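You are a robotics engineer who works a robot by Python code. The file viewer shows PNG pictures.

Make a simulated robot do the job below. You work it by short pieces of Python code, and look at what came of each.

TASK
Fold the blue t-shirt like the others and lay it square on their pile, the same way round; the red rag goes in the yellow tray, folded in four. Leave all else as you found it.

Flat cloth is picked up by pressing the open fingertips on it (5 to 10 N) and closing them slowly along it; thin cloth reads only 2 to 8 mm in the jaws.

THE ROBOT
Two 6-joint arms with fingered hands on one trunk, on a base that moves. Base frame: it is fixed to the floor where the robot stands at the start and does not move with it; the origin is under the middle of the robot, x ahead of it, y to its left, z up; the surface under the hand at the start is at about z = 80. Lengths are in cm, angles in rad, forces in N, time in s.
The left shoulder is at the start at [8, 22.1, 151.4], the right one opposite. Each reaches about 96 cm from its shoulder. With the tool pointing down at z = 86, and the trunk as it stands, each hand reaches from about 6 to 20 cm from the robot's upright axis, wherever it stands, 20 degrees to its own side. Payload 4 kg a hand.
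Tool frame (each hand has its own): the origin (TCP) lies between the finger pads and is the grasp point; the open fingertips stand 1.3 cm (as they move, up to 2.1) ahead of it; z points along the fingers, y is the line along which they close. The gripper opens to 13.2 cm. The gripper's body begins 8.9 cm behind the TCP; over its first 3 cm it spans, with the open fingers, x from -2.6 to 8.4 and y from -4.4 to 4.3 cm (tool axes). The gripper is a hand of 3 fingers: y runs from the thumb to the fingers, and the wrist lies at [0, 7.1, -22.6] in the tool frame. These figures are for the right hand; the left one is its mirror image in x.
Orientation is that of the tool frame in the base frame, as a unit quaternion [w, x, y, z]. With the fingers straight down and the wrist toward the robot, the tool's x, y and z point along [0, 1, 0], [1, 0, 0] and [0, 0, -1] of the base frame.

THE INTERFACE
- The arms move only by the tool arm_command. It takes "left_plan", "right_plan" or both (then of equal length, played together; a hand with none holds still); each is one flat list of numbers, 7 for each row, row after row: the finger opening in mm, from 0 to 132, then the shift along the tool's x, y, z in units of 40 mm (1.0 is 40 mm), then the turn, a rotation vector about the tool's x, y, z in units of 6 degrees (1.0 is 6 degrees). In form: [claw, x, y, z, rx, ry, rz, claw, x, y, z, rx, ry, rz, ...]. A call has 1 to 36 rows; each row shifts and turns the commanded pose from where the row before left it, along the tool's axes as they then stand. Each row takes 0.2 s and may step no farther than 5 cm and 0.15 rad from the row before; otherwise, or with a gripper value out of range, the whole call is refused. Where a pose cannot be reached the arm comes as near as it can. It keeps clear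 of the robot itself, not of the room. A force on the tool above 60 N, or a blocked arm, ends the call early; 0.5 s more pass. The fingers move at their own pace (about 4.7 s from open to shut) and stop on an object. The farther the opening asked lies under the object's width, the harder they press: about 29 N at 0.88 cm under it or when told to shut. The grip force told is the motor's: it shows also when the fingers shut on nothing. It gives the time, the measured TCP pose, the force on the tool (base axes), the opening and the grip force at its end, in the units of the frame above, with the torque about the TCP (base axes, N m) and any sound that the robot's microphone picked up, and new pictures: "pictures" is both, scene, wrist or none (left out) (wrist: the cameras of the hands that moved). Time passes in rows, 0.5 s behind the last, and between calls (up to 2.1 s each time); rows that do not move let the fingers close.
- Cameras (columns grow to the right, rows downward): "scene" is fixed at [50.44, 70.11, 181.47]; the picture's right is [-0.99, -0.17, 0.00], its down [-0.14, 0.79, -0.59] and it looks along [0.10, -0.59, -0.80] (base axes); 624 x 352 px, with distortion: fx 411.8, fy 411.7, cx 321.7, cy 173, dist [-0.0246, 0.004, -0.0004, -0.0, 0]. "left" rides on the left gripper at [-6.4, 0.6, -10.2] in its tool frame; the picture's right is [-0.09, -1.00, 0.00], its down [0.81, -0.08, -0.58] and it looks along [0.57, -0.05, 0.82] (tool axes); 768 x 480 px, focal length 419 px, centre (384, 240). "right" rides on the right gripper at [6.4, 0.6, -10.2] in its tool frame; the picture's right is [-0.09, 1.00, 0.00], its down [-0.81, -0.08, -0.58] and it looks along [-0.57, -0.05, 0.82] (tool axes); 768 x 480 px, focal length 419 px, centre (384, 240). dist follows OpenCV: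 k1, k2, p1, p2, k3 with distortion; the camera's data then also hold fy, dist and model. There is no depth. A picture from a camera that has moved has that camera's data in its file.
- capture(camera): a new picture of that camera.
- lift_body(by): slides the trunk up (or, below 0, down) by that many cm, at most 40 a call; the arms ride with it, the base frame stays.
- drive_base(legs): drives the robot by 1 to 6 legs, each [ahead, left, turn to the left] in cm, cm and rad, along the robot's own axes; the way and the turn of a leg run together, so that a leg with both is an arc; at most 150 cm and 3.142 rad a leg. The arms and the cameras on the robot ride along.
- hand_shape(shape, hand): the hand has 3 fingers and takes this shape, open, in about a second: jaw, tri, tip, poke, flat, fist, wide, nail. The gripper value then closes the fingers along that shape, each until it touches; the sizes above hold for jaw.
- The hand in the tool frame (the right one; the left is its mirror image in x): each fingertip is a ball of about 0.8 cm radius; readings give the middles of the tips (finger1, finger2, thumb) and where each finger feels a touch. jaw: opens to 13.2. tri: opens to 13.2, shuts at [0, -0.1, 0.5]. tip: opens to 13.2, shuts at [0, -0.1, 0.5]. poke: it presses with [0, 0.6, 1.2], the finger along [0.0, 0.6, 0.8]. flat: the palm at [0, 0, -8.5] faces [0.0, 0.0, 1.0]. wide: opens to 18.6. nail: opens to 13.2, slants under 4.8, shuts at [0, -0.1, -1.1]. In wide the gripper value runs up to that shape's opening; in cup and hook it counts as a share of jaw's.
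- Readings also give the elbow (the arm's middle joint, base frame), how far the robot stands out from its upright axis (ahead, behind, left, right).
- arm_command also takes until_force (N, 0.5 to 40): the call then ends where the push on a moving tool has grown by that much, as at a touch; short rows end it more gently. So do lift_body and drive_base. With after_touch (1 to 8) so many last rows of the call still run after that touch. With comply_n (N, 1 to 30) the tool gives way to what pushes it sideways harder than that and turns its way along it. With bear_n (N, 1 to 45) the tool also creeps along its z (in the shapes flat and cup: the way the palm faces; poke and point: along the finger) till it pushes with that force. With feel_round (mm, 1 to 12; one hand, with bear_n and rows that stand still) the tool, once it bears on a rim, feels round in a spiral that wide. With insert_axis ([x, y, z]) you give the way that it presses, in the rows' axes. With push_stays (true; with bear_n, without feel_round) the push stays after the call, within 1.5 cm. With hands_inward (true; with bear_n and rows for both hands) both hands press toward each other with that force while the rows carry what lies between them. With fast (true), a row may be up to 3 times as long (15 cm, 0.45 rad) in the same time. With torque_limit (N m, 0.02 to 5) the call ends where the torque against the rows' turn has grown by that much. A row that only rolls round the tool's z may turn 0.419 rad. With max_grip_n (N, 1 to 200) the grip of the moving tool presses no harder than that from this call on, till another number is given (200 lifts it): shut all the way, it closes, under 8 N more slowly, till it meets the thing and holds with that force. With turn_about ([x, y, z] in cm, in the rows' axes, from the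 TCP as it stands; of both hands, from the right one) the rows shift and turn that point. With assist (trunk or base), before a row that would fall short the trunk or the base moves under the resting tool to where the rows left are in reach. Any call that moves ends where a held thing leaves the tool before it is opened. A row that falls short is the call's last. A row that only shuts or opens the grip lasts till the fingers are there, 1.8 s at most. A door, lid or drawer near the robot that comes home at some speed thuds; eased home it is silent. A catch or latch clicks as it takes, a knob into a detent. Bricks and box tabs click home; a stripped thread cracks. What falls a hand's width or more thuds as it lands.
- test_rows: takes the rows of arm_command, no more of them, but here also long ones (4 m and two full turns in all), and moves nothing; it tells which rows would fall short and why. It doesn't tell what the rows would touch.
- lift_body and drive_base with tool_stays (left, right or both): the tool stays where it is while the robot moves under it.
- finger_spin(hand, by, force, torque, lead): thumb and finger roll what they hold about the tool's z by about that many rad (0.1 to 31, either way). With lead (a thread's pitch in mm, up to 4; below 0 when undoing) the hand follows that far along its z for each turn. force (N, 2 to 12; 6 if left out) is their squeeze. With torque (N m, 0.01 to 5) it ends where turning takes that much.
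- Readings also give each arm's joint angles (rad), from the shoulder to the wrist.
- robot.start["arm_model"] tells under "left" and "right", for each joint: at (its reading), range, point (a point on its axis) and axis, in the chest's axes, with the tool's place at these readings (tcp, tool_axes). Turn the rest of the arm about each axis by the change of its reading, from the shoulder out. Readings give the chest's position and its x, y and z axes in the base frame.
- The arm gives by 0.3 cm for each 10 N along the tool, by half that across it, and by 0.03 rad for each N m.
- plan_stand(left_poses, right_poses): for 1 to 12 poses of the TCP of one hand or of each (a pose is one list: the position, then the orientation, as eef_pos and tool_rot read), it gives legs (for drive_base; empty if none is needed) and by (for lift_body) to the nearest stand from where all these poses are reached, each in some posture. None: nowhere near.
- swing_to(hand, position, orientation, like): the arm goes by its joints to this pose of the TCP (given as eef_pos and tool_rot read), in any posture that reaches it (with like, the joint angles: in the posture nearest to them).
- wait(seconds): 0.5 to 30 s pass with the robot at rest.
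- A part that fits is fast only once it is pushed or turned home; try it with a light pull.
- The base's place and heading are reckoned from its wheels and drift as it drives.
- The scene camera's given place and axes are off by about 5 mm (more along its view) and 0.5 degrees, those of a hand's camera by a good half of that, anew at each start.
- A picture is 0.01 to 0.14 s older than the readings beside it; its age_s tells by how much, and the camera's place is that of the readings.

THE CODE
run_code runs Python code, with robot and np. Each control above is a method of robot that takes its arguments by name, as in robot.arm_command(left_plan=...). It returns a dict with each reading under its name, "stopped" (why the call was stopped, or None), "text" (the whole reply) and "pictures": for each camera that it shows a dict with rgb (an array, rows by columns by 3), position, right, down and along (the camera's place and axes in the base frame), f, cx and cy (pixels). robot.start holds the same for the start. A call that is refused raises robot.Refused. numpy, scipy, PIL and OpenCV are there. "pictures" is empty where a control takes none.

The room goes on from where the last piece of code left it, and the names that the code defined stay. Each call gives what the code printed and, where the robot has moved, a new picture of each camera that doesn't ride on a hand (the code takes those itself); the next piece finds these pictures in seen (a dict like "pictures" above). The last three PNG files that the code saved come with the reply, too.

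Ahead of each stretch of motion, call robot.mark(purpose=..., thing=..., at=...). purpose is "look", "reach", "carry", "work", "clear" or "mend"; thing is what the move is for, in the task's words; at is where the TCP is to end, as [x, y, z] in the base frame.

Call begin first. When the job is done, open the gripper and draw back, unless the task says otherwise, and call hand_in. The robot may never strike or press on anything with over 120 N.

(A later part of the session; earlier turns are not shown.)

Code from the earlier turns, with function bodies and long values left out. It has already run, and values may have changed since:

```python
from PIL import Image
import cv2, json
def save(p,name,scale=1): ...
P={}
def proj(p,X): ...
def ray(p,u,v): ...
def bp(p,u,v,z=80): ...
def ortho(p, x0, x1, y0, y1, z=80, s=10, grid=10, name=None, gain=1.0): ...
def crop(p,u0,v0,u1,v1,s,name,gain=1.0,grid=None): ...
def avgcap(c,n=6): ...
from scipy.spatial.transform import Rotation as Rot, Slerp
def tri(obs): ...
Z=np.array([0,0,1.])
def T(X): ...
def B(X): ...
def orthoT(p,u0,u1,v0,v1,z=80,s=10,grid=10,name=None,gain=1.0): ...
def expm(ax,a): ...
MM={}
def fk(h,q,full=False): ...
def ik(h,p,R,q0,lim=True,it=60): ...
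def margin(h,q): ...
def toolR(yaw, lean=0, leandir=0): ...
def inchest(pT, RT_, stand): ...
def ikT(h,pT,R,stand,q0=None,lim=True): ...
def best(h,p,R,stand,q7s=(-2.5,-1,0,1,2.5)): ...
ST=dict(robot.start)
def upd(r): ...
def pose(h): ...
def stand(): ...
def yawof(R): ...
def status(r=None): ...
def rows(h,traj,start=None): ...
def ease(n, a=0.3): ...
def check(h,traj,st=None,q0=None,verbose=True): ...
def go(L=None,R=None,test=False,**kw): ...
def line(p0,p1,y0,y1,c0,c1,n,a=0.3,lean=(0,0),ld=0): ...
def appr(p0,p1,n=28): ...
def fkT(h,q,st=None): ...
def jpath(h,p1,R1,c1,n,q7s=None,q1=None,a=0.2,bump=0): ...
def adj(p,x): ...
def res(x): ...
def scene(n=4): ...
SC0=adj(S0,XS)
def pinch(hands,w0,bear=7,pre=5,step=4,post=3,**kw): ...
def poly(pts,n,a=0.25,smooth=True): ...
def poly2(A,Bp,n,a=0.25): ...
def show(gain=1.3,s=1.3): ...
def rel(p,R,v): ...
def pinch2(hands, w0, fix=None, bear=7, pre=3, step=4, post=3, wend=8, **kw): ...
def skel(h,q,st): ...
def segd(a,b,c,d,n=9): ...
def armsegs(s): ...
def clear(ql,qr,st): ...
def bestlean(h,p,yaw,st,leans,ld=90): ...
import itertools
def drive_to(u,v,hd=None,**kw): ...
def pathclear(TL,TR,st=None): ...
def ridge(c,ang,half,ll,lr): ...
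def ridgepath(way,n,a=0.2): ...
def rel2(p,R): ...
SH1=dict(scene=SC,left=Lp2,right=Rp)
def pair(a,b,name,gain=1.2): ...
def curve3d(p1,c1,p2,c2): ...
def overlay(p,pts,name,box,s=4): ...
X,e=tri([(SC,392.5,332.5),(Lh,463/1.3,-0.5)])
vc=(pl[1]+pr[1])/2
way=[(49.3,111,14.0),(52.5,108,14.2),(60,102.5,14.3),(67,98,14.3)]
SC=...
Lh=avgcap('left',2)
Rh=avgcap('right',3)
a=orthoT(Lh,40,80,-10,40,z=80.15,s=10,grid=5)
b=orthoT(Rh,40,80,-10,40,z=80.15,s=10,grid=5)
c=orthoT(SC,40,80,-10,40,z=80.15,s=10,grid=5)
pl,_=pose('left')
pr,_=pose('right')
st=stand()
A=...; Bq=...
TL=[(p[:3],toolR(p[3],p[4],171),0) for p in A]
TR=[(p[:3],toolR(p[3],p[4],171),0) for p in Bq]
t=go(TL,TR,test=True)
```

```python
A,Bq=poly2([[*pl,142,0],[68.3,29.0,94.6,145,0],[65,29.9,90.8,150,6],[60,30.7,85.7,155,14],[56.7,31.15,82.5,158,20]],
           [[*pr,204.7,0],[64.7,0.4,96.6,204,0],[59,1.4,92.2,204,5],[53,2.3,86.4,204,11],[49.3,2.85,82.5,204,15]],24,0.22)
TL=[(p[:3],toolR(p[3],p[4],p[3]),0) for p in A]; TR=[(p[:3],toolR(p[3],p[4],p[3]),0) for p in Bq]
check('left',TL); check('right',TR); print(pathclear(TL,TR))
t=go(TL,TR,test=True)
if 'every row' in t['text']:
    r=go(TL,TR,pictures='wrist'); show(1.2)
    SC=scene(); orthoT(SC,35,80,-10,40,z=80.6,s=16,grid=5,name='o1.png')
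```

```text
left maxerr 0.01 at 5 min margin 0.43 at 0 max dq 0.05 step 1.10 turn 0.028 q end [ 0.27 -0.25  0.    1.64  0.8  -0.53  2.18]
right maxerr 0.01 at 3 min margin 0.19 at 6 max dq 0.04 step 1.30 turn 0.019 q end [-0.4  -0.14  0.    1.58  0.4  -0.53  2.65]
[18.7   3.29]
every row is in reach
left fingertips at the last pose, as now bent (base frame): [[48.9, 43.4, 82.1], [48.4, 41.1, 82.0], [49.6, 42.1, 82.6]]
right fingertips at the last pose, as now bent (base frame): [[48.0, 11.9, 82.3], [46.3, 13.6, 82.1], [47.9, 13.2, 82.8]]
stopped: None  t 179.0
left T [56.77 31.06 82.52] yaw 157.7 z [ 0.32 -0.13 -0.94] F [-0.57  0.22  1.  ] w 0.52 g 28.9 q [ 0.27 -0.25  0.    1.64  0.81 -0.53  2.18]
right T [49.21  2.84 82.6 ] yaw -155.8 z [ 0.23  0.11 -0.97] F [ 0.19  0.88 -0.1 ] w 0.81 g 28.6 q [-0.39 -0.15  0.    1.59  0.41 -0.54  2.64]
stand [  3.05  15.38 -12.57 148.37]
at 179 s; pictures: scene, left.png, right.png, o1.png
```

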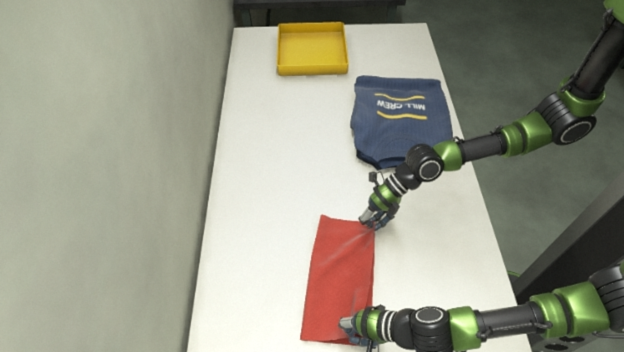

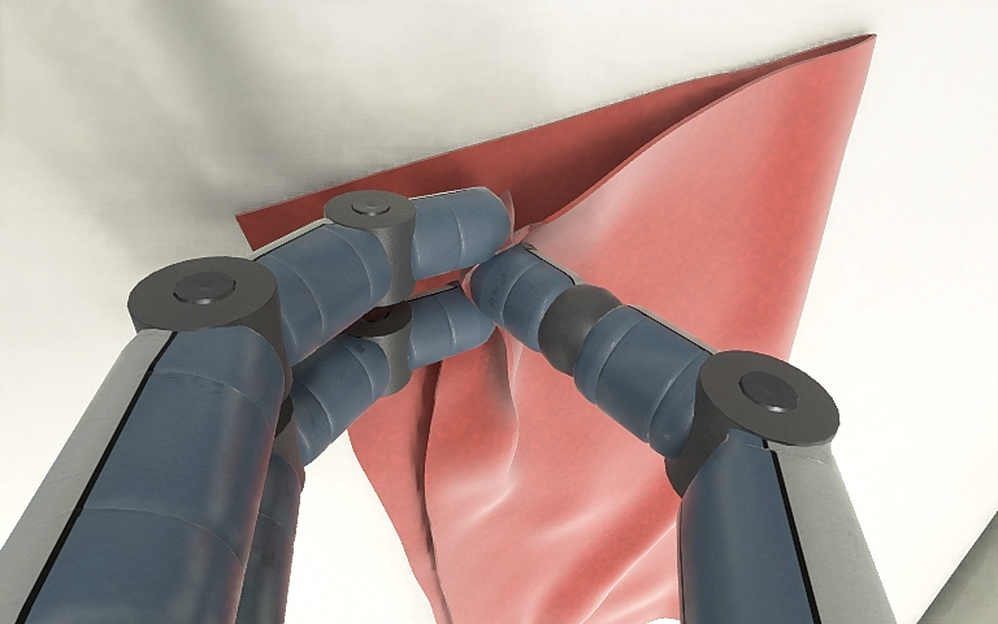

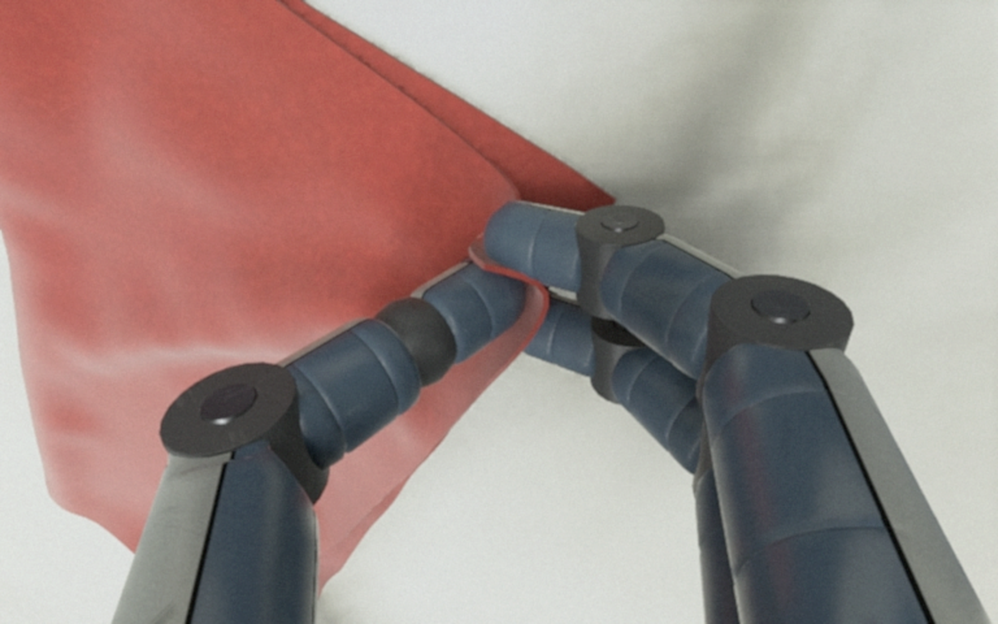

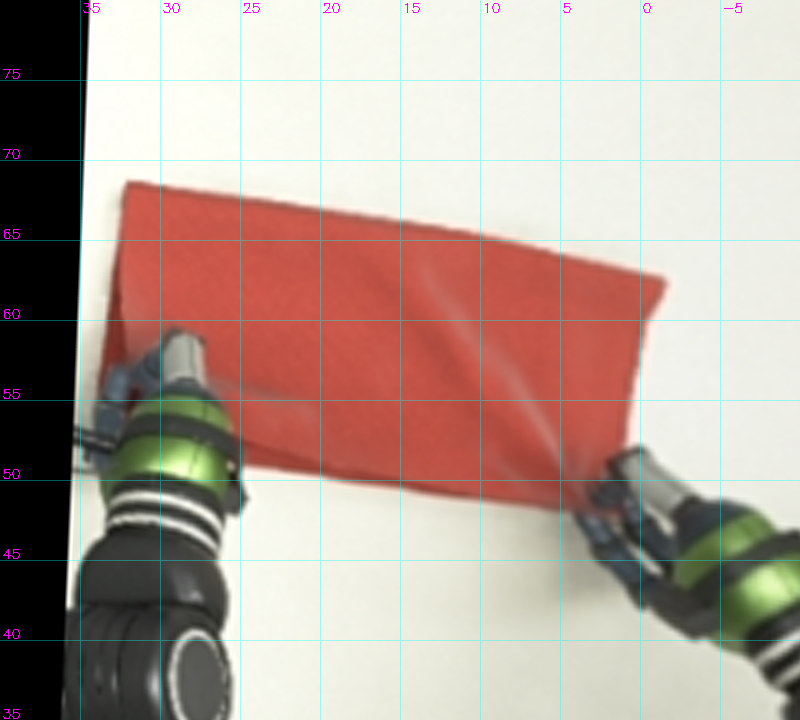

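```python
def colview(p,st,name):
    im=cv2.resize(np.ascontiguousarray(np.clip(255*(p['rgb']/255.)**(1/1.6),0,255).astype(np.uint8)),None,fx=2,fy=2)
    Rc=expm(Z,np.radians(st[2]))
    for (x,y,col) in [(-8,8,(255,0,0)),(-8,-8,(255,255,0)),(-22,8,(0,255,255)),(0,0,(255,0,255))]:
        pts=[proj(p,B(np.array([st[0],st[1],z])+Rc@np.array([x,y,0])))*2 for z in (30,80,120)]
        cv2.polylines(im,[np.array(pts).astype(np.int32)],False,col,1)
    return im[:,800:]
Image.fromarray(np.hstack([colview(SH1['scene'],(-7.15,-23.8,-12.3),0),colview(SC0,(-0.3,0,-12),0),colview(SC,stand(),0)])).save('c1.png')
def solve(h,p,R,st,sg7):
    pc,Rc=inchest(p,R,st)
    wr=pc+Rc@np.array([0,7.1,-22.6]); sh=MM[h]['pt'][1]; az=np.arctan2(wr[1]-sh[1],wr[0]-sh[0]); sg=1 if h=='left' else -1
    q,e=ik(h,pc,Rc,np.array([sg*az,0.3,0,1.4,0,-1.2,sg7*2.3]),it=40)
    return q,(margin(h,q) if e<0.05 else -e)
def pairpose(c,ang,half,splay=0,tilt=0,lean=0):
    d=np.array([np.cos(np.radians(ang)),np.sin(np.radians(ang)),0]); c=np.array(c,float)
    Rl_=expm(-d,np.radians(lean))
    return (c+half*d,Rl_@toolR(90+ang-splay,tilt,ang)),(c-half*d,Rl_@toolR(90+ang+splay,-tilt,ang))
res_=[]
for hd,u0,v0,cz in itertools.product([-65,-55,-45,-35],[3,7],[25,35,45,55],[140,148]):
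    st=(u0,v0,hd,cz); ms=[];cl=[]
    for z in (81.4,101):
        a,b=pairpose([57.8,16.3,z],-9.7,6.2,5,4)
        ql,ml=solve('left',*a,st,1); qr,mr=solve('right',*b,st,-1); ms+=[ml,mr]; cl+=list(clear(ql,qr,st))
        if min(ms)<0: break
    if min(ms)>0: res_.append((min(ms),st,ms,cl))
res_.sort(key=lambda x:-x[0])
for x in res_[:20]: print('%.2f'%x[0],x[1],np.array(x[2]),np.array(x[3]))
```

```text
0.29 (3, 55, -55, 140) [0.77 0.31 0.34 0.29] [-1.28 12.86 -0.54 11.08]
0.25 (7, 55, -65, 140) [0.67 0.39 0.25 0.31] [-1.52  9.26  0.23  8.11]
0.22 (7, 55, -55, 140) [0.75 0.65 0.32 0.22] [-0.84  8.85  0.32  9.48]
0.20 (3, 55, -45, 140) [0.56 0.63 0.42 0.2 ] [-0.28 11.66 -0.64 12.29]
0.18 (7, 45, -45, 148) [0.85 0.65 0.38 0.18] [-1.16  6.7  -1.65  5.88]
0.17 (3, 45, -55, 140) [0.58 0.51 0.17 0.17] [-3.43  7.7  -1.1   7.16]
0.15 (7, 55, -45, 140) [0.82 0.56 0.39 0.15] [-0.22  9.23  0.23 10.56]
0.12 (7, 45, -35, 148) [0.59 0.56 0.45 0.12] [-0.08  7.3  -1.62  7.17]
0.10 (7, 45, -55, 140) [0.58 0.51 0.16 0.1 ] [-2.84  4.62 -0.3   5.39]
0.10 (7, 45, -65, 140) [0.52 0.61 0.1  0.18] [-3.74  4.14 -0.7   4.  ]
0.09 (7, 55, -35, 140) [0.34 0.5  0.48 0.09] [ 1.    9.7  -0.02 11.57]
0.09 (3, 45, -45, 140) [0.65 0.5  0.24 0.09] [-2.73  7.74 -1.18  8.49]
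0.07 (7, 35, -45, 148) [0.67 0.56 0.23 0.07] [-3.59  3.79 -2.97  2.74]
0.06 (3, 35, -35, 148) [0.76 0.57 0.3  0.06] [-2.6   7.32 -3.7   5.79]
0.03 (7, 45, -45, 140) [0.64 0.43 0.22 0.03] [-2.25  5.67 -0.33  6.78]
0.02 (3, 45, -35, 140) [0.74 0.41 0.31 0.02] [-2.04  8.33 -1.43  9.65]
0.02 (3, 35, -55, 140) [0.42 0.4  0.02 0.08] [-6.5   4.74 -2.41  3.74]
0.01 (7, 35, -35, 148) [0.73 0.46 0.29 0.01] [-2.76  4.6  -2.86  4.38]
0.00 (7, 35, -55, 140) [0.42 0.41 0.01 0.  ] [-5.83  1.31 -1.75  1.91]
at 179 s; pictures: c1.png
```

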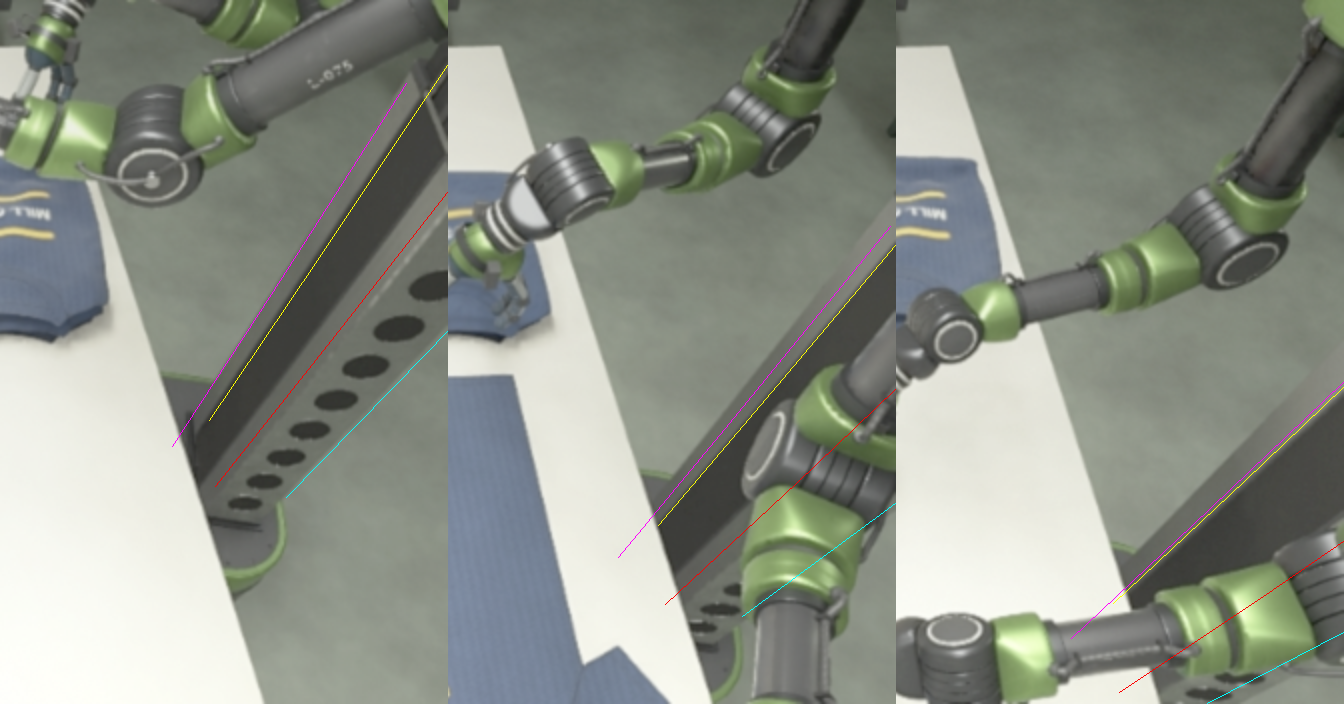

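```python
st=(-7.15,-23.8,-12.3,151); Rc=expm(Z,np.radians(st[2]))
for z in (20,25,30):
    print(z,[np.round(Rc.T@(T(bp(SH1['scene'],u,v,z))-np.array([st[0],st[1],z])))[:2] for u,v in [(515,293),(533,284),(541,268),(539,253),(504,191),(482,187)]])
def mirpose(c,ang,half,tilt=5,ll=0,lr=0,yl=0,yr=0):
    d=np.array([np.cos(np.radians(ang)),np.sin(np.radians(ang)),0]); c=np.array(c,float)
    return (c+half*d,expm(-d,np.radians(ll))@toolR(90+ang+yl,tilt,ang)),(c-half*d,expm(-d,np.radians(lr))@toolR(-90+ang+yr,-tilt,ang))
st=stand(); print(st)
for cz in (148.4,143):
  for z,ln in ((81.4,0),(101,15)):
    s2=(st[0],st[1],st[2],cz)
    a,b=mirpose([57.8,16.3,z],-9.7,6.2,5,ln,-ln)
    ql,ml=solve('left',*a,s2,1); qr,mr=solve('right',*b,s2,1); print(cz,z,round(ml,2),round(mr,2),np.array(clear(ql,qr,s2)),ql,qr)
res_=[]
for hd,u0,v0,cz,sg in itertools.product([-35,-28,-20,-12],[4,7],[-44,-48,-52],[134,140,146],[1,-1]):
    s2=(u0,v0,hd,cz); ms=[];cl=[]
    for vv,z,ln in ((-74.3-sg*5.5,82,0),(-74.3+sg*8.5,101,15),(-74.3+sg*8.5,95,12)):
        a,b=mirpose([63.5,vv,z],0,6.3,5,ln,-ln)
        ql,ml=solve('left',*a,s2,1); qr,mr=solve('right',*b,s2,1); ms+=[ml,mr]; cl+=[clear(ql,qr,s2)[0]]
        if min(ms)<0: break
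    if min(ms)>0: res_.append((min(ms),s2,sg,ms,cl))
res_.sort(key=lambda x:-x[0])
for x in res_[:24]: print('%.2f'%x[0],x[1],x[2],np.array(x[3]),np.array(x[4]))
```

```text
20 [array([-13.,  24.]), array([-21.,  19.]), array([-25.,  12.]), array([-25.,   5.]), array([-13., -25.]), array([ -2., -26.])]
25 [array([-11.,  26.]), array([-18.,  22.]), array([-22.,  14.]), array([-22.,   7.]), array([-11., -22.]), array([ -1., -22.])]
30 [array([-9., 29.]), array([-16.,  24.]), array([-20.,  17.]), array([-20.,  10.]), array([ -9., -18.]), array([  1., -19.])]
(np.float64(3.051675010077501), np.float64(15.376545415159061), np.float64(-12.572957795130824), np.float64(148.37))
148.4 81.4 0.65 0.99 [0.4  6.16] [-0.03  0.5   0.    0.77  0.72 -1.36  1.5 ] [-0.63  0.25  0.    1.15  0.63 -1.02  1.89]
148.4 101 0.21 0.64 [2.52 6.5 ] [ 0.07  0.42  0.    1.41  1.   -1.8   1.83] [-0.53  0.17  0.    1.76  0.79 -1.37  2.1 ]
143 81.4 0.49 0.85 [0.4  5.85] [-0.03  0.43  0.    1.05  0.71 -1.52  1.63] [-0.63  0.22  0.    1.35  0.58 -1.16  2.  ]
143 101 0.13 0.53 [2.52 7.02] [ 0.07  0.45  0.    1.52  1.03 -1.88  1.96] [-0.53  0.22  0.    1.87  0.78 -1.47  2.2 ]
0.28 (7, -52, -35, 146) 1 [0.6  0.55 0.39 0.28 0.48 0.37] [0.6  2.68 2.05]
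0.23 (4, -52, -35, 140) 1 [0.75 0.45 0.31 0.23 0.38 0.31] [0.6  2.68 2.05]
0.20 (4, -52, -28, 140) 1 [0.42 0.39 0.35 0.2  0.43 0.28] [0.59 2.68 2.06]
0.20 (7, -52, -35, 140) 1 [0.82 0.38 0.3  0.2  0.37 0.27] [0.6  2.68 2.06]
0.18 (4, -48, -35, 140) 1 [0.48 0.43 0.37 0.18 0.45 0.26] [0.6  2.68 2.05]
0.18 (7, -52, -28, 140) 1 [0.72 0.34 0.34 0.18 0.42 0.25] [0.6  2.68 2.06]
0.15 (4, -52, -35, 134) 1 [0.7  0.3  0.22 0.15 0.29 0.22] [0.6  2.68 2.05]
0.14 (7, -48, -35, 140) 1 [0.74 0.35 0.36 0.14 0.44 0.22] [0.6  2.68 2.05]
0.13 (4, -52, -28, 134) 1 [0.78 0.25 0.27 0.13 0.33 0.19] [0.6  2.68 2.06]
0.13 (4, -52, -35, 146) -1 [0.8  0.56 0.69 0.13 0.79 0.24] [0.6  2.68 2.05]
0.12 (7, -52, -35, 134) 1 [0.67 0.24 0.21 0.12 0.27 0.18] [0.61 2.68 2.06]
0.12 (7, -48, -28, 140) 1 [0.39 0.3  0.4  0.12 0.48 0.2 ] [0.6  2.68 2.06]
0.11 (4, -48, -35, 134) 1 [0.79 0.27 0.28 0.11 0.35 0.17] [0.6  2.68 2.05]
0.10 (4, -48, -35, 146) -1 [0.72 0.53 0.77 0.1  0.85 0.22] [0.59 2.68 2.06]
0.10 (4, -52, -20, 134) 1 [0.38 0.2  0.32 0.1  0.38 0.16] [0.6  2.68 2.06]
0.10 (7, -52, -28, 134) 1 [0.73 0.2  0.25 0.1  0.32 0.16] [0.6  2.68 2.06]
0.09 (7, -44, -35, 140) 1 [0.43 0.34 0.43 0.09 0.5  0.17] [0.6  2.68 2.05]
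0.09 (4, -44, -35, 146) -1 [0.51 0.46 0.85 0.09 0.63 0.23] [0.6  2.68 2.05]
0.09 (4, -52, -28, 146) -1 [0.66 0.66 0.74 0.09 0.82 0.19] [0.6  2.68 2.05]
0.08 (4, -48, -28, 134) 1 [0.53 0.22 0.33 0.08 0.39 0.14] [0.6  2.68 2.05]
0.08 (7, -52, -35, 146) -1 [0.77 0.65 0.68 0.08 0.77 0.18] [0.6  2.68 2.05]
0.08 (7, -52, -20, 134) 1 [0.71 0.16 0.3  0.08 0.36 0.14] [0.6  2.68 2.06]
0.07 (7, -48, -35, 134) 1 [0.75 0.21 0.27 0.07 0.34 0.13] [0.6  2.68 2.05]
0.06 (4, -44, -35, 134) 1 [0.56 0.26 0.34 0.06 0.41 0.13] [0.6  2.68 2.05]
at 179 s; pictures: none, as the robot has not moved
```

```python
pl,Rl=pose('left'); pr,Rr_=pose('right')
def rel3(p,R):
    return [(p+Z*dz,R,c) for c,dz in [(7,0),(13,0),(19,0.1),(25,0.3),(30,0.8)]]
def slerp_path(keys,n,a=0.25):
    from scipy.interpolate import PchipInterpolator
    from scipy.spatial.transform import RotationSpline
    ts=np.array([k[0] for k in keys],float); s=ease(n,a)*ts[-1]; s[-1]=ts[-1]
    pp=PchipInterpolator(ts,np.array([[*k[1],k[3]] for k in keys]),axis=0)(s)
    RR=Slerp(ts,Rot.from_matrix([k[2] for k in keys]))(s).as_matrix()
    return [(pp[i,:3],RR[i],pp[i,3]) for i in range(n)]
a,b=mirpose([57.8,16.3,87.5],-9.7,6.5,6,0,0,0,-6)
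TL=rel3(pl,Rl); TR=rel3(pr,Rr_)
TL+=slerp_path([(0,TL[-1][0],Rl,30),(0.2,pl+np.array([-0.5,0,4.5]),toolR(150,17,150),36),(0.55,[60,25,90],toolR(118,8,118),44),(1,a[0],a[1],46)],20)
TR+=slerp_path([(0,TR[-1][0],Rr_,30),(0.2,pr+np.array([-0.5,0,4.5]),toolR(210,13,200),36),(0.55,[49.5,9,90],toolR(230,9,185),44),(1,b[0],b[1],46)],20)
check('left',TL); check('right',TR); print(pathclear(TL,TR))
a2,b2=mirpose([57.8,16.3,81.4],-9.7,6.2,5,0,0,0,-6)
t=go(TL+[(a2[0],a2[1],46)],TR+[(b2[0],b2[1],46)],test=True)
```

```text
left maxerr 0.01 at 4 min margin 0.47 at 24 max dq 0.11 step 1.70 turn 0.101 q end [-0.03  0.45  0.    1.04  0.71 -1.54  1.65]
right maxerr 0.01 at 6 min margin 0.34 at 4 max dq 0.06 step 1.50 turn 0.063 q end [-0.65  0.19  0.    1.42  0.52 -1.1   2.12]
[1.51 3.17]
every row is in reach
left fingertips at the last pose, as now bent (base frame): [[60.5, 28.7, 81.0], [58.1, 28.6, 81.2], [59.4, 27.8, 81.4]]
right fingertips at the last pose, as now bent (base frame): [[48.2, 27.3, 81.3], [45.8, 27.0, 81.0], [47.0, 28.1, 81.5]]
at 179 s; pictures: scene
```

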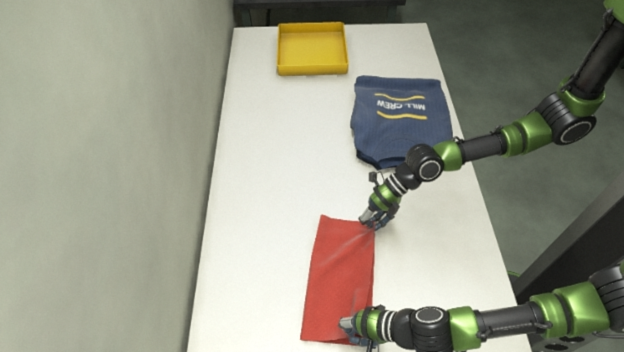

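```python
TL=rel3(pl,Rl); TR=rel3(pr,Rr_)
TL+=slerp_path([(0,TL[-1][0],Rl,30),(0.45,pl+np.array([-0.3,-0.3,4.5]),toolR(152,15,152),36),(1,[58,28.5,91],toolR(138,5,138),44)],8,0.35)
TR+=slerp_path([(0,TR[-1][0],Rr_,30),(0.45,pr+np.array([-0.3,0.3,4.5]),toolR(208,12,200),36),(1,[49.5,5.5,91],toolR(218,7,190),44)],8,0.35)
check('left',TL); check('right',TR)
robot.mark(purpose='clear',thing='red rag',at=[float(x) for x in B([58,28.5,91])])
r=go(TL,TR,pictures='wrist'); show(1.2)
SC=scene(); Lh=P['left']; Rh=P['right']
a=orthoT(Lh,40,80,-10,40,z=80.4,s=10,grid=5); b=orthoT(Rh,40,80,-10,40,z=80.4,s=10,grid=5); c=orthoT(SC,40,80,-10,40,z=80.4,s=10,grid=5)
Image.fromarray(np.hstack([a,b,c])).save('o1.png')
```

```text
left maxerr 0.01 at 12 min margin 0.64 at 12 max dq 0.12 step 1.49 turn 0.091 q end [ 0.2  -0.07  0.    1.81  0.53 -1.15  2.36]
right maxerr 0.01 at 5 min margin 0.32 at 7 max dq 0.08 step 1.41 turn 0.060 q end [-0.46 -0.05  0.    1.79  0.31 -0.99  2.63]
stopped: None  t 183.0
left T [57.93 28.55 91.01] yaw 138.1 z [ 0.06 -0.06 -1.  ] F [-0.61  0.03 -0.1 ] w 4.25 g 0.1 q [ 0.2  -0.08  0.    1.83  0.53 -1.16  2.36]
right T [49.48  5.55 91.03] yaw -141.9 z [ 0.13  0.02 -0.99] F [0.24 0.15 0.  ] w 4.29 g 0.1 q [-0.46 -0.07  0.    1.81  0.32 -0.98  2.62]
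stand [  3.09  15.38 -12.57 148.37]
at 183 s; pictures: scene, left.png, right.png, o1.png
```

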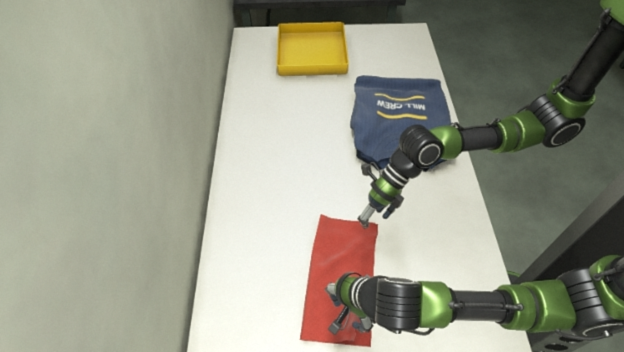

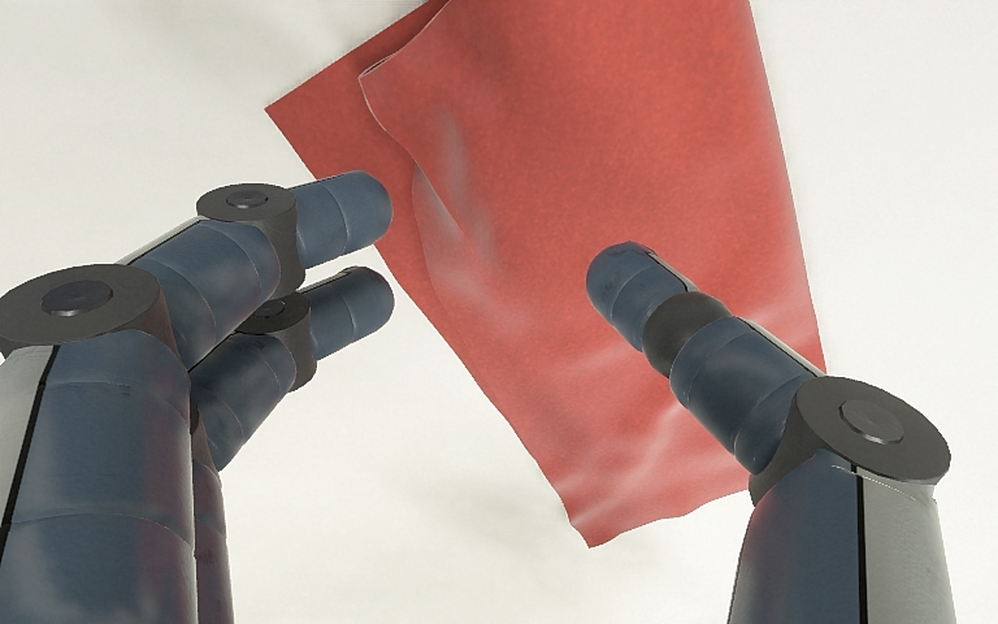

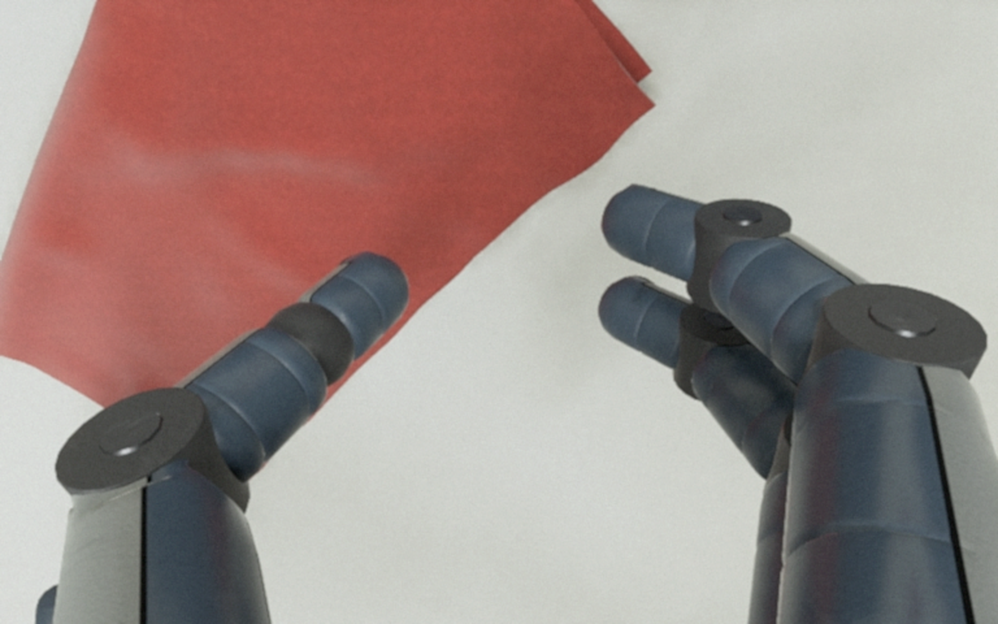

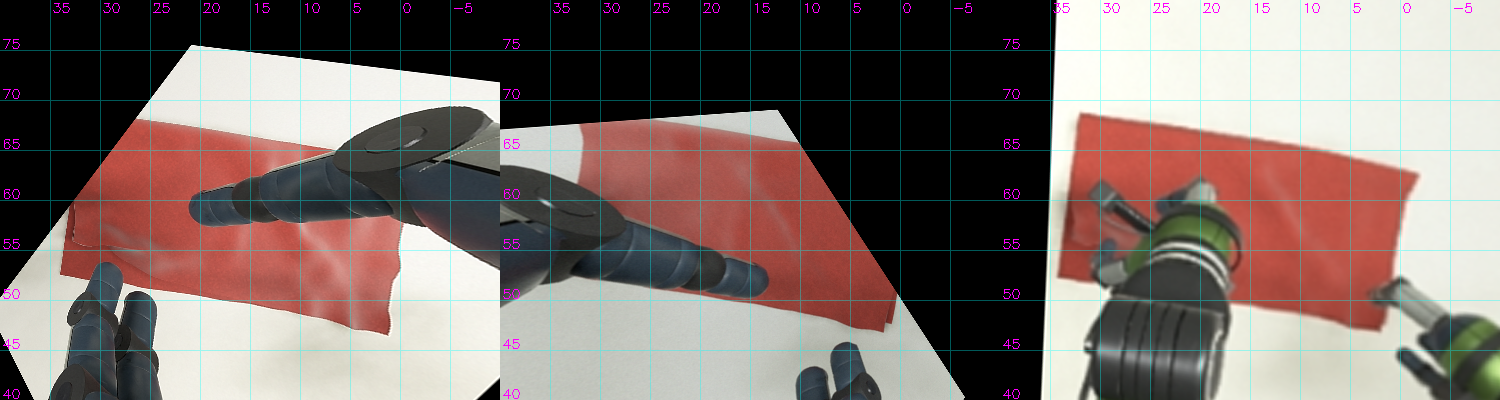

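```python
pl,Rl=pose('left'); pr,Rr_=pose('right')
cen=np.array([58.15,16.25,0])
a,b=mirpose(cen+Z*85.5,-9.5,6.6,6,0,0,0,-6); a2,b2=mirpose(cen+Z*81.9,-9.5,6.3,4.5,0,0,0,-6)
TL=slerp_path([(0,pl,Rl,44),(0.4,[62,22,90],toolR(110,6,40),45),(0.8,a[0],a[1],46),(1,a2[0],a2[1],46)],18)
TR=slerp_path([(0,pr,Rr_,44),(0.4,[49.7,11.5,90],toolR(236,7,180),45),(0.8,b[0],b[1],46),(1,b2[0],b2[1],46)],18)
check('left',TL); check('right',TR); print(pathclear(TL,TR))
t=go(TL,TR,test=True)
if 'every row' in t['text']:
    robot.mark(purpose='reach',thing='red rag, both long edges at mid-length',at=[float(x) for x in B(a2[0])])
    r=go(TL,TR,pictures='wrist'); show(1.2)
    for h in['left','right']:
        p,R=pose(h); print(h,[p+R@np.array(t) for t in ST[h+'_fingertips']])
    SC=scene(); crop(SC,260,180,460,352,5,'c1.png',1.2,10)
```

```text
left maxerr 0.01 at 0 min margin 0.54 at 12 max dq 0.10 step 1.79 turn 0.088 q end [-0.03  0.5   0.    0.79  0.72 -1.37  1.51]
right maxerr 0.01 at 2 min margin 0.38 at 0 max dq 0.07 step 1.54 turn 0.055 q end [-0.64  0.24  0.    1.18  0.59 -0.97  2.01]
[0.59 5.21]
every row is in reach
left fingertips at the last pose, as now bent (base frame): [[60.9, 31.2, 81.4], [58.5, 31.1, 81.5], [60.0, 25.1, 81.6]]
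right fingertips at the last pose, as now bent (base frame): [[48.3, 24.6, 81.4], [45.9, 24.8, 81.1], [47.5, 30.7, 81.5]]
stopped: None  t 187.0
left T [64.49 15.18 81.97] yaw 80.5 z [-0.07  0.01 -1.  ] F [-0.22 -0.06  0.3 ] w 4.4 g 0.1 q [-0.04  0.48  0.    0.84  0.71 -1.38  1.52]
right T [51.91 17.25 81.87] yaw -105.4 z [ 0.08 -0.02 -1.  ] F [0.41 0.01 0.3 ] w 4.48 g 0.0 q [-0.64  0.23  0.    1.21  0.59 -0.98  2.01]
stand [  3.25  15.38 -12.57 148.37]
left [array([66.22, 17.99, 81.33]), array([63.75, 18.37, 81.54]), array([63.99, 12.16, 81.63])]
right [array([52.27, 13.95, 81.5 ]), array([49.95, 14.63, 81.1 ]), array([52.75, 20.36, 81.5 ])]
at 187 s; pictures: scene, left.png, right.png, c1.png
```

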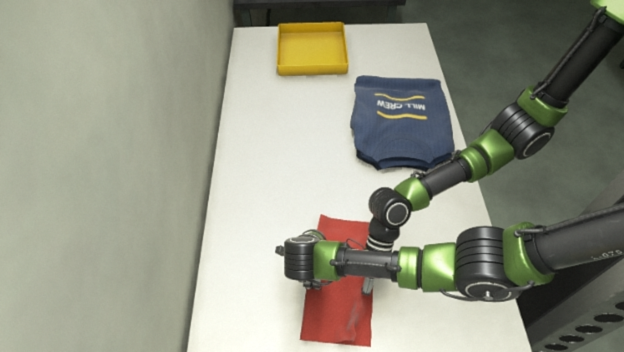

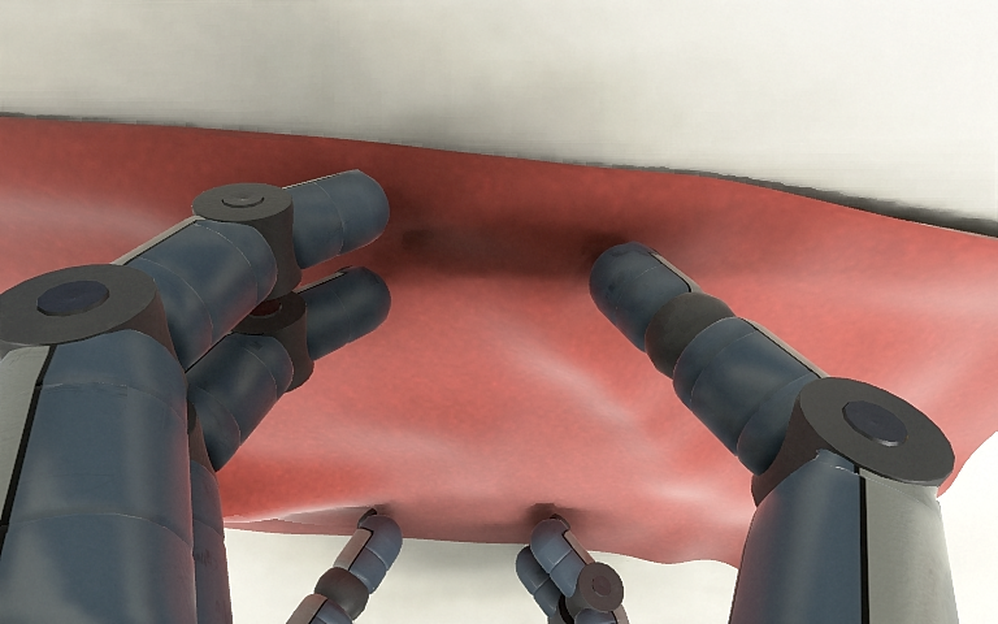

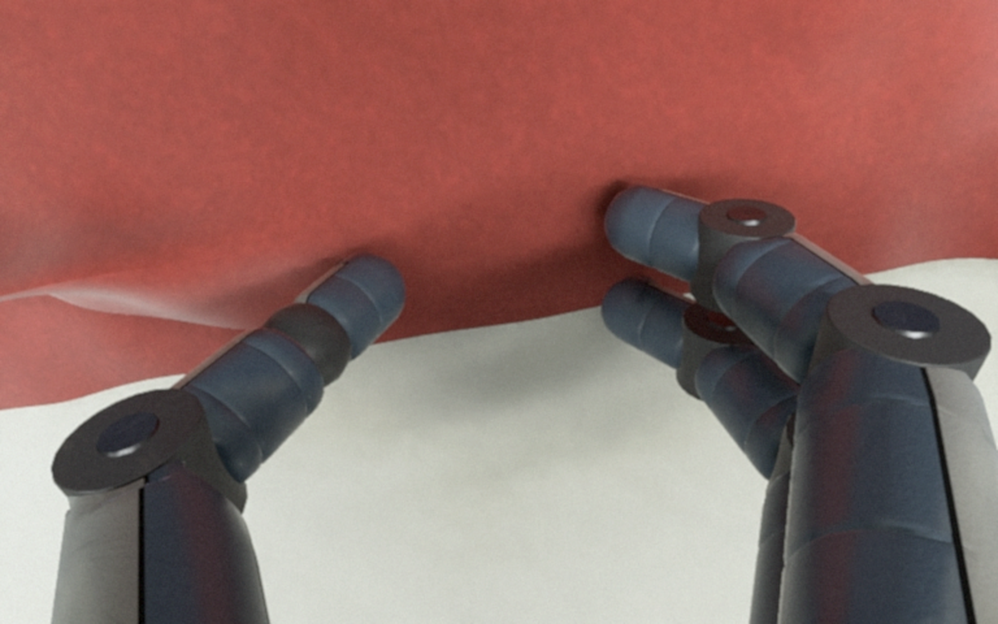

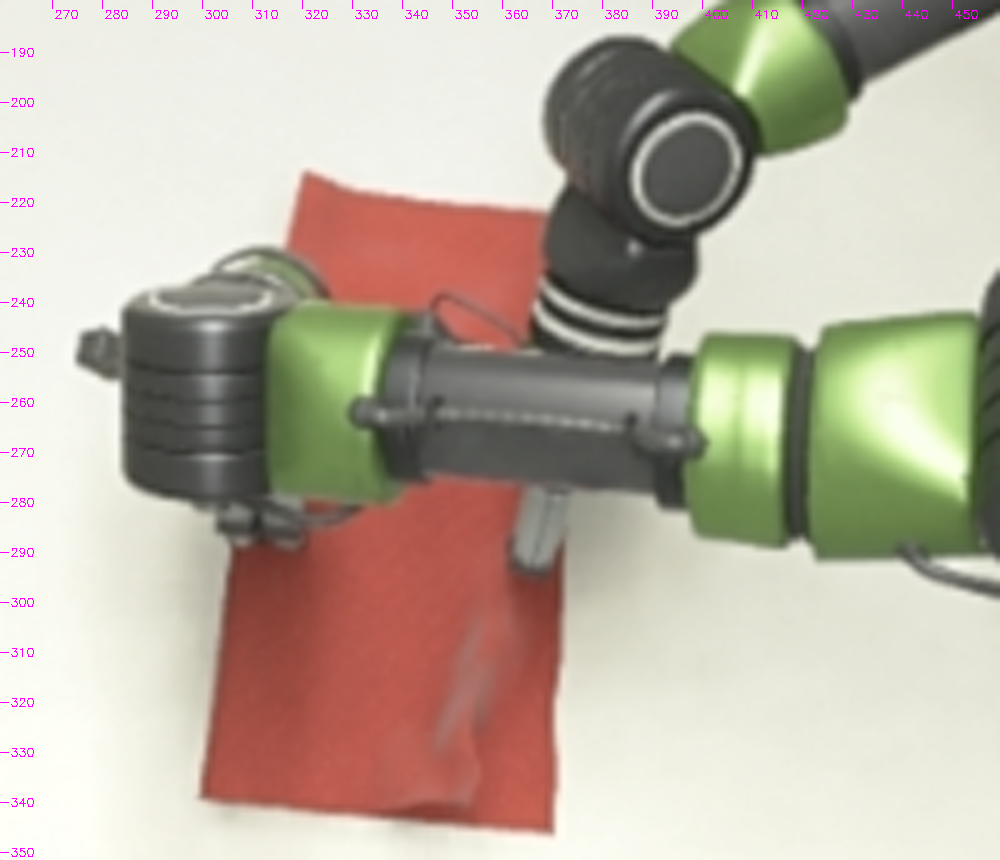

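```python
r=pinch2(['left','right'],46,bear=7,pre=3,step=3.5)
pair(P['left'],P['right'],'c0.png')
print(ST['left_fingertips'],ST['right_fingertips'])
SC=scene(); crop(SC,260,180,460,352,5,'c1.png',1.2,10)
```

```text
stopped: None  t 194.8
left T [64.39 15.25 81.24] yaw 80.5 z [-0.07  0.02 -1.  ] F [-0.4   1.01  6.9 ] w 1.15 g 29.0 q [-0.04  0.48  0.    0.81  0.72 -1.35  1.5 ]
right T [52.1  17.31 81.45] yaw -105.4 z [ 0.08 -0.01 -1.  ] F [ 1.29 -0.17  6.9 ] w 1.15 g 29.0 q [-0.64  0.24  0.    1.18  0.6  -0.97  2.  ]
stand [  3.11  15.38 -12.57 148.37]
[[-1.17, 0.79, 0.17], [1.17, 0.72, 0.33], [-0.07, -0.9, 0.11]] [[1.24, 0.82, 0.26], [-1.27, 0.74, 0.14], [0.04, -0.79, 0.01]]
at 195 s; pictures: scene, c0.png, c1.png
```

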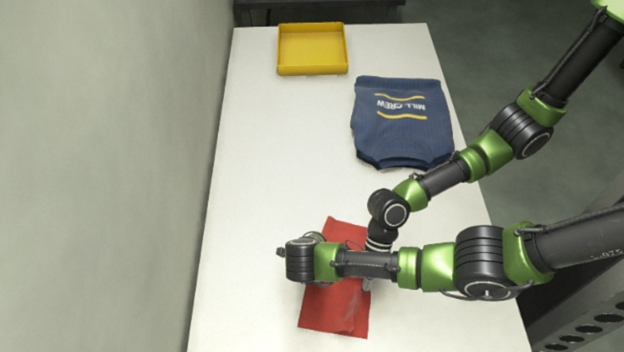

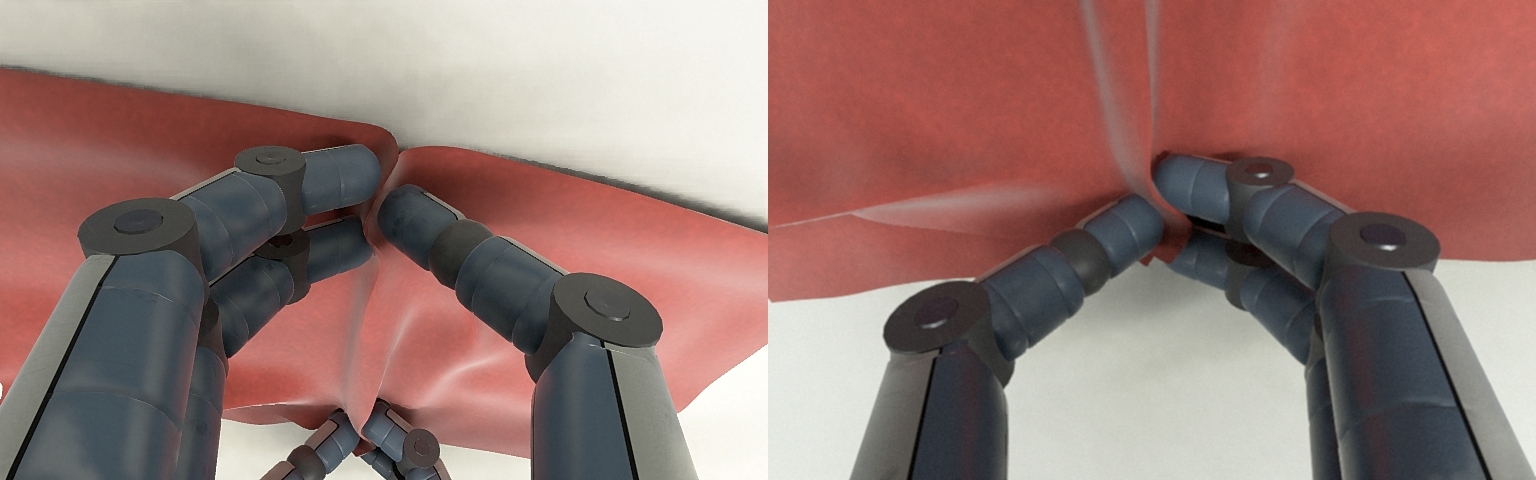

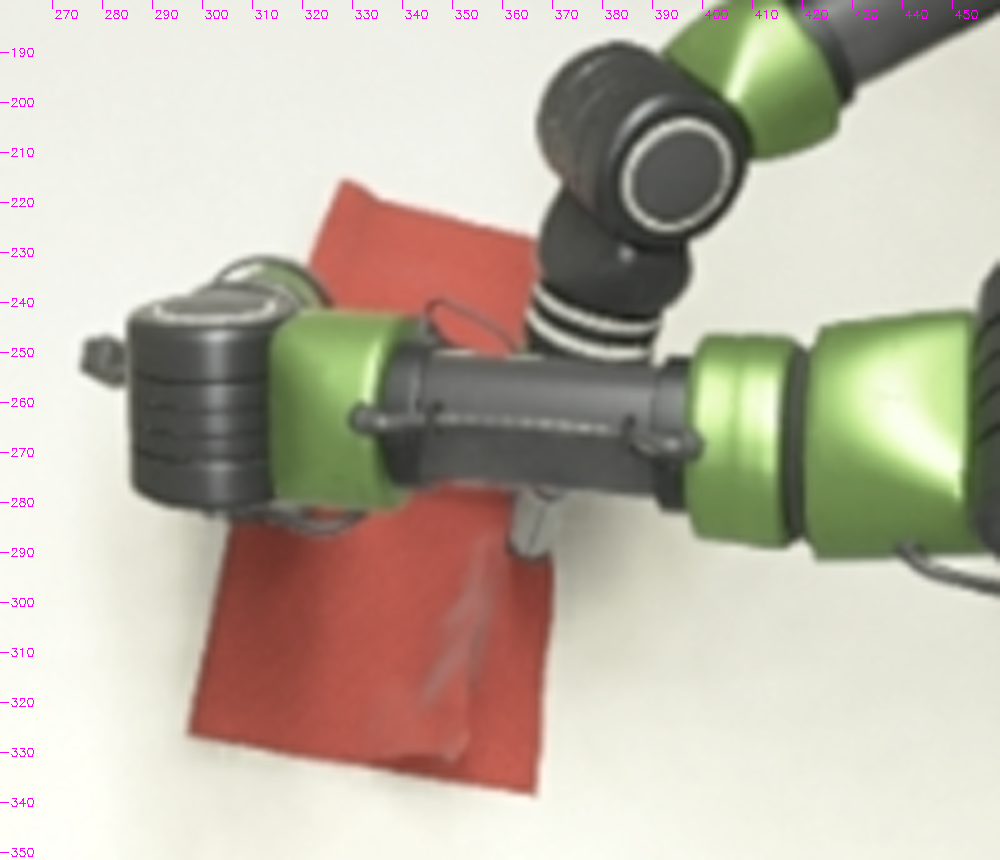

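```python
Lh=avgcap('left',2); Rh=avgcap('right',3)
pl,_=pose('left'); pr,_=pose('right')
cs={'far+':T(bp(SC,297.3,326.7,80.4)),'near+':T(bp(SC,366.7,338.7,80.2)),'far-':T(bp(SC,328.5,215.5,80.8)),'edge-':T(bp(SC,366,227.5,80.3)),'edge-b':T(bp(SC,336,219.5,80.3))}
print(cs)
d=(pl-pr)[:2]; d/=np.linalg.norm(d); nrm=np.array([-d[1],d[0]]); c0=(pl+pr)[:2]/2
for k,v in cs.items(): print(k,np.array([(v[:2]-c0)@d,(v[:2]-c0)@nrm]))
a=orthoT(Lh,40,80,-10,40,z=80.4,s=10,grid=5); b=orthoT(Rh,40,80,-10,40,z=80.4,s=10,grid=5); c=orthoT(SC,40,80,-10,40,z=80.4,s=10,grid=5)
Image.fromarray(np.hstack([a,b,c])).save('o1.png')
crop(Rh,280,130,500,320,5,'c1.png',1.5,20); crop(Lh,280,110,500,480,3,'c2.png',1.3,20)
```

```text
{'far+': array([69.26, 29.14, 80.4 ]), 'near+': array([52.91, 32.51, 80.2 ]), 'far-': array([60.37, -0.98, 80.8 ]), 'edge-': array([50.15,  2.99, 80.3 ]), 'edge-b': array([58.31,  0.11, 80.3 ])}
far+ [ 8.74 14.51]
near+ [-7.94 15.13]
far- [  4.95 -16.67]
edge- [ -5.79 -14.45]
edge-b [  2.74 -15.94]
at 195 s; pictures: o1.png, c1.png, c2.png
```

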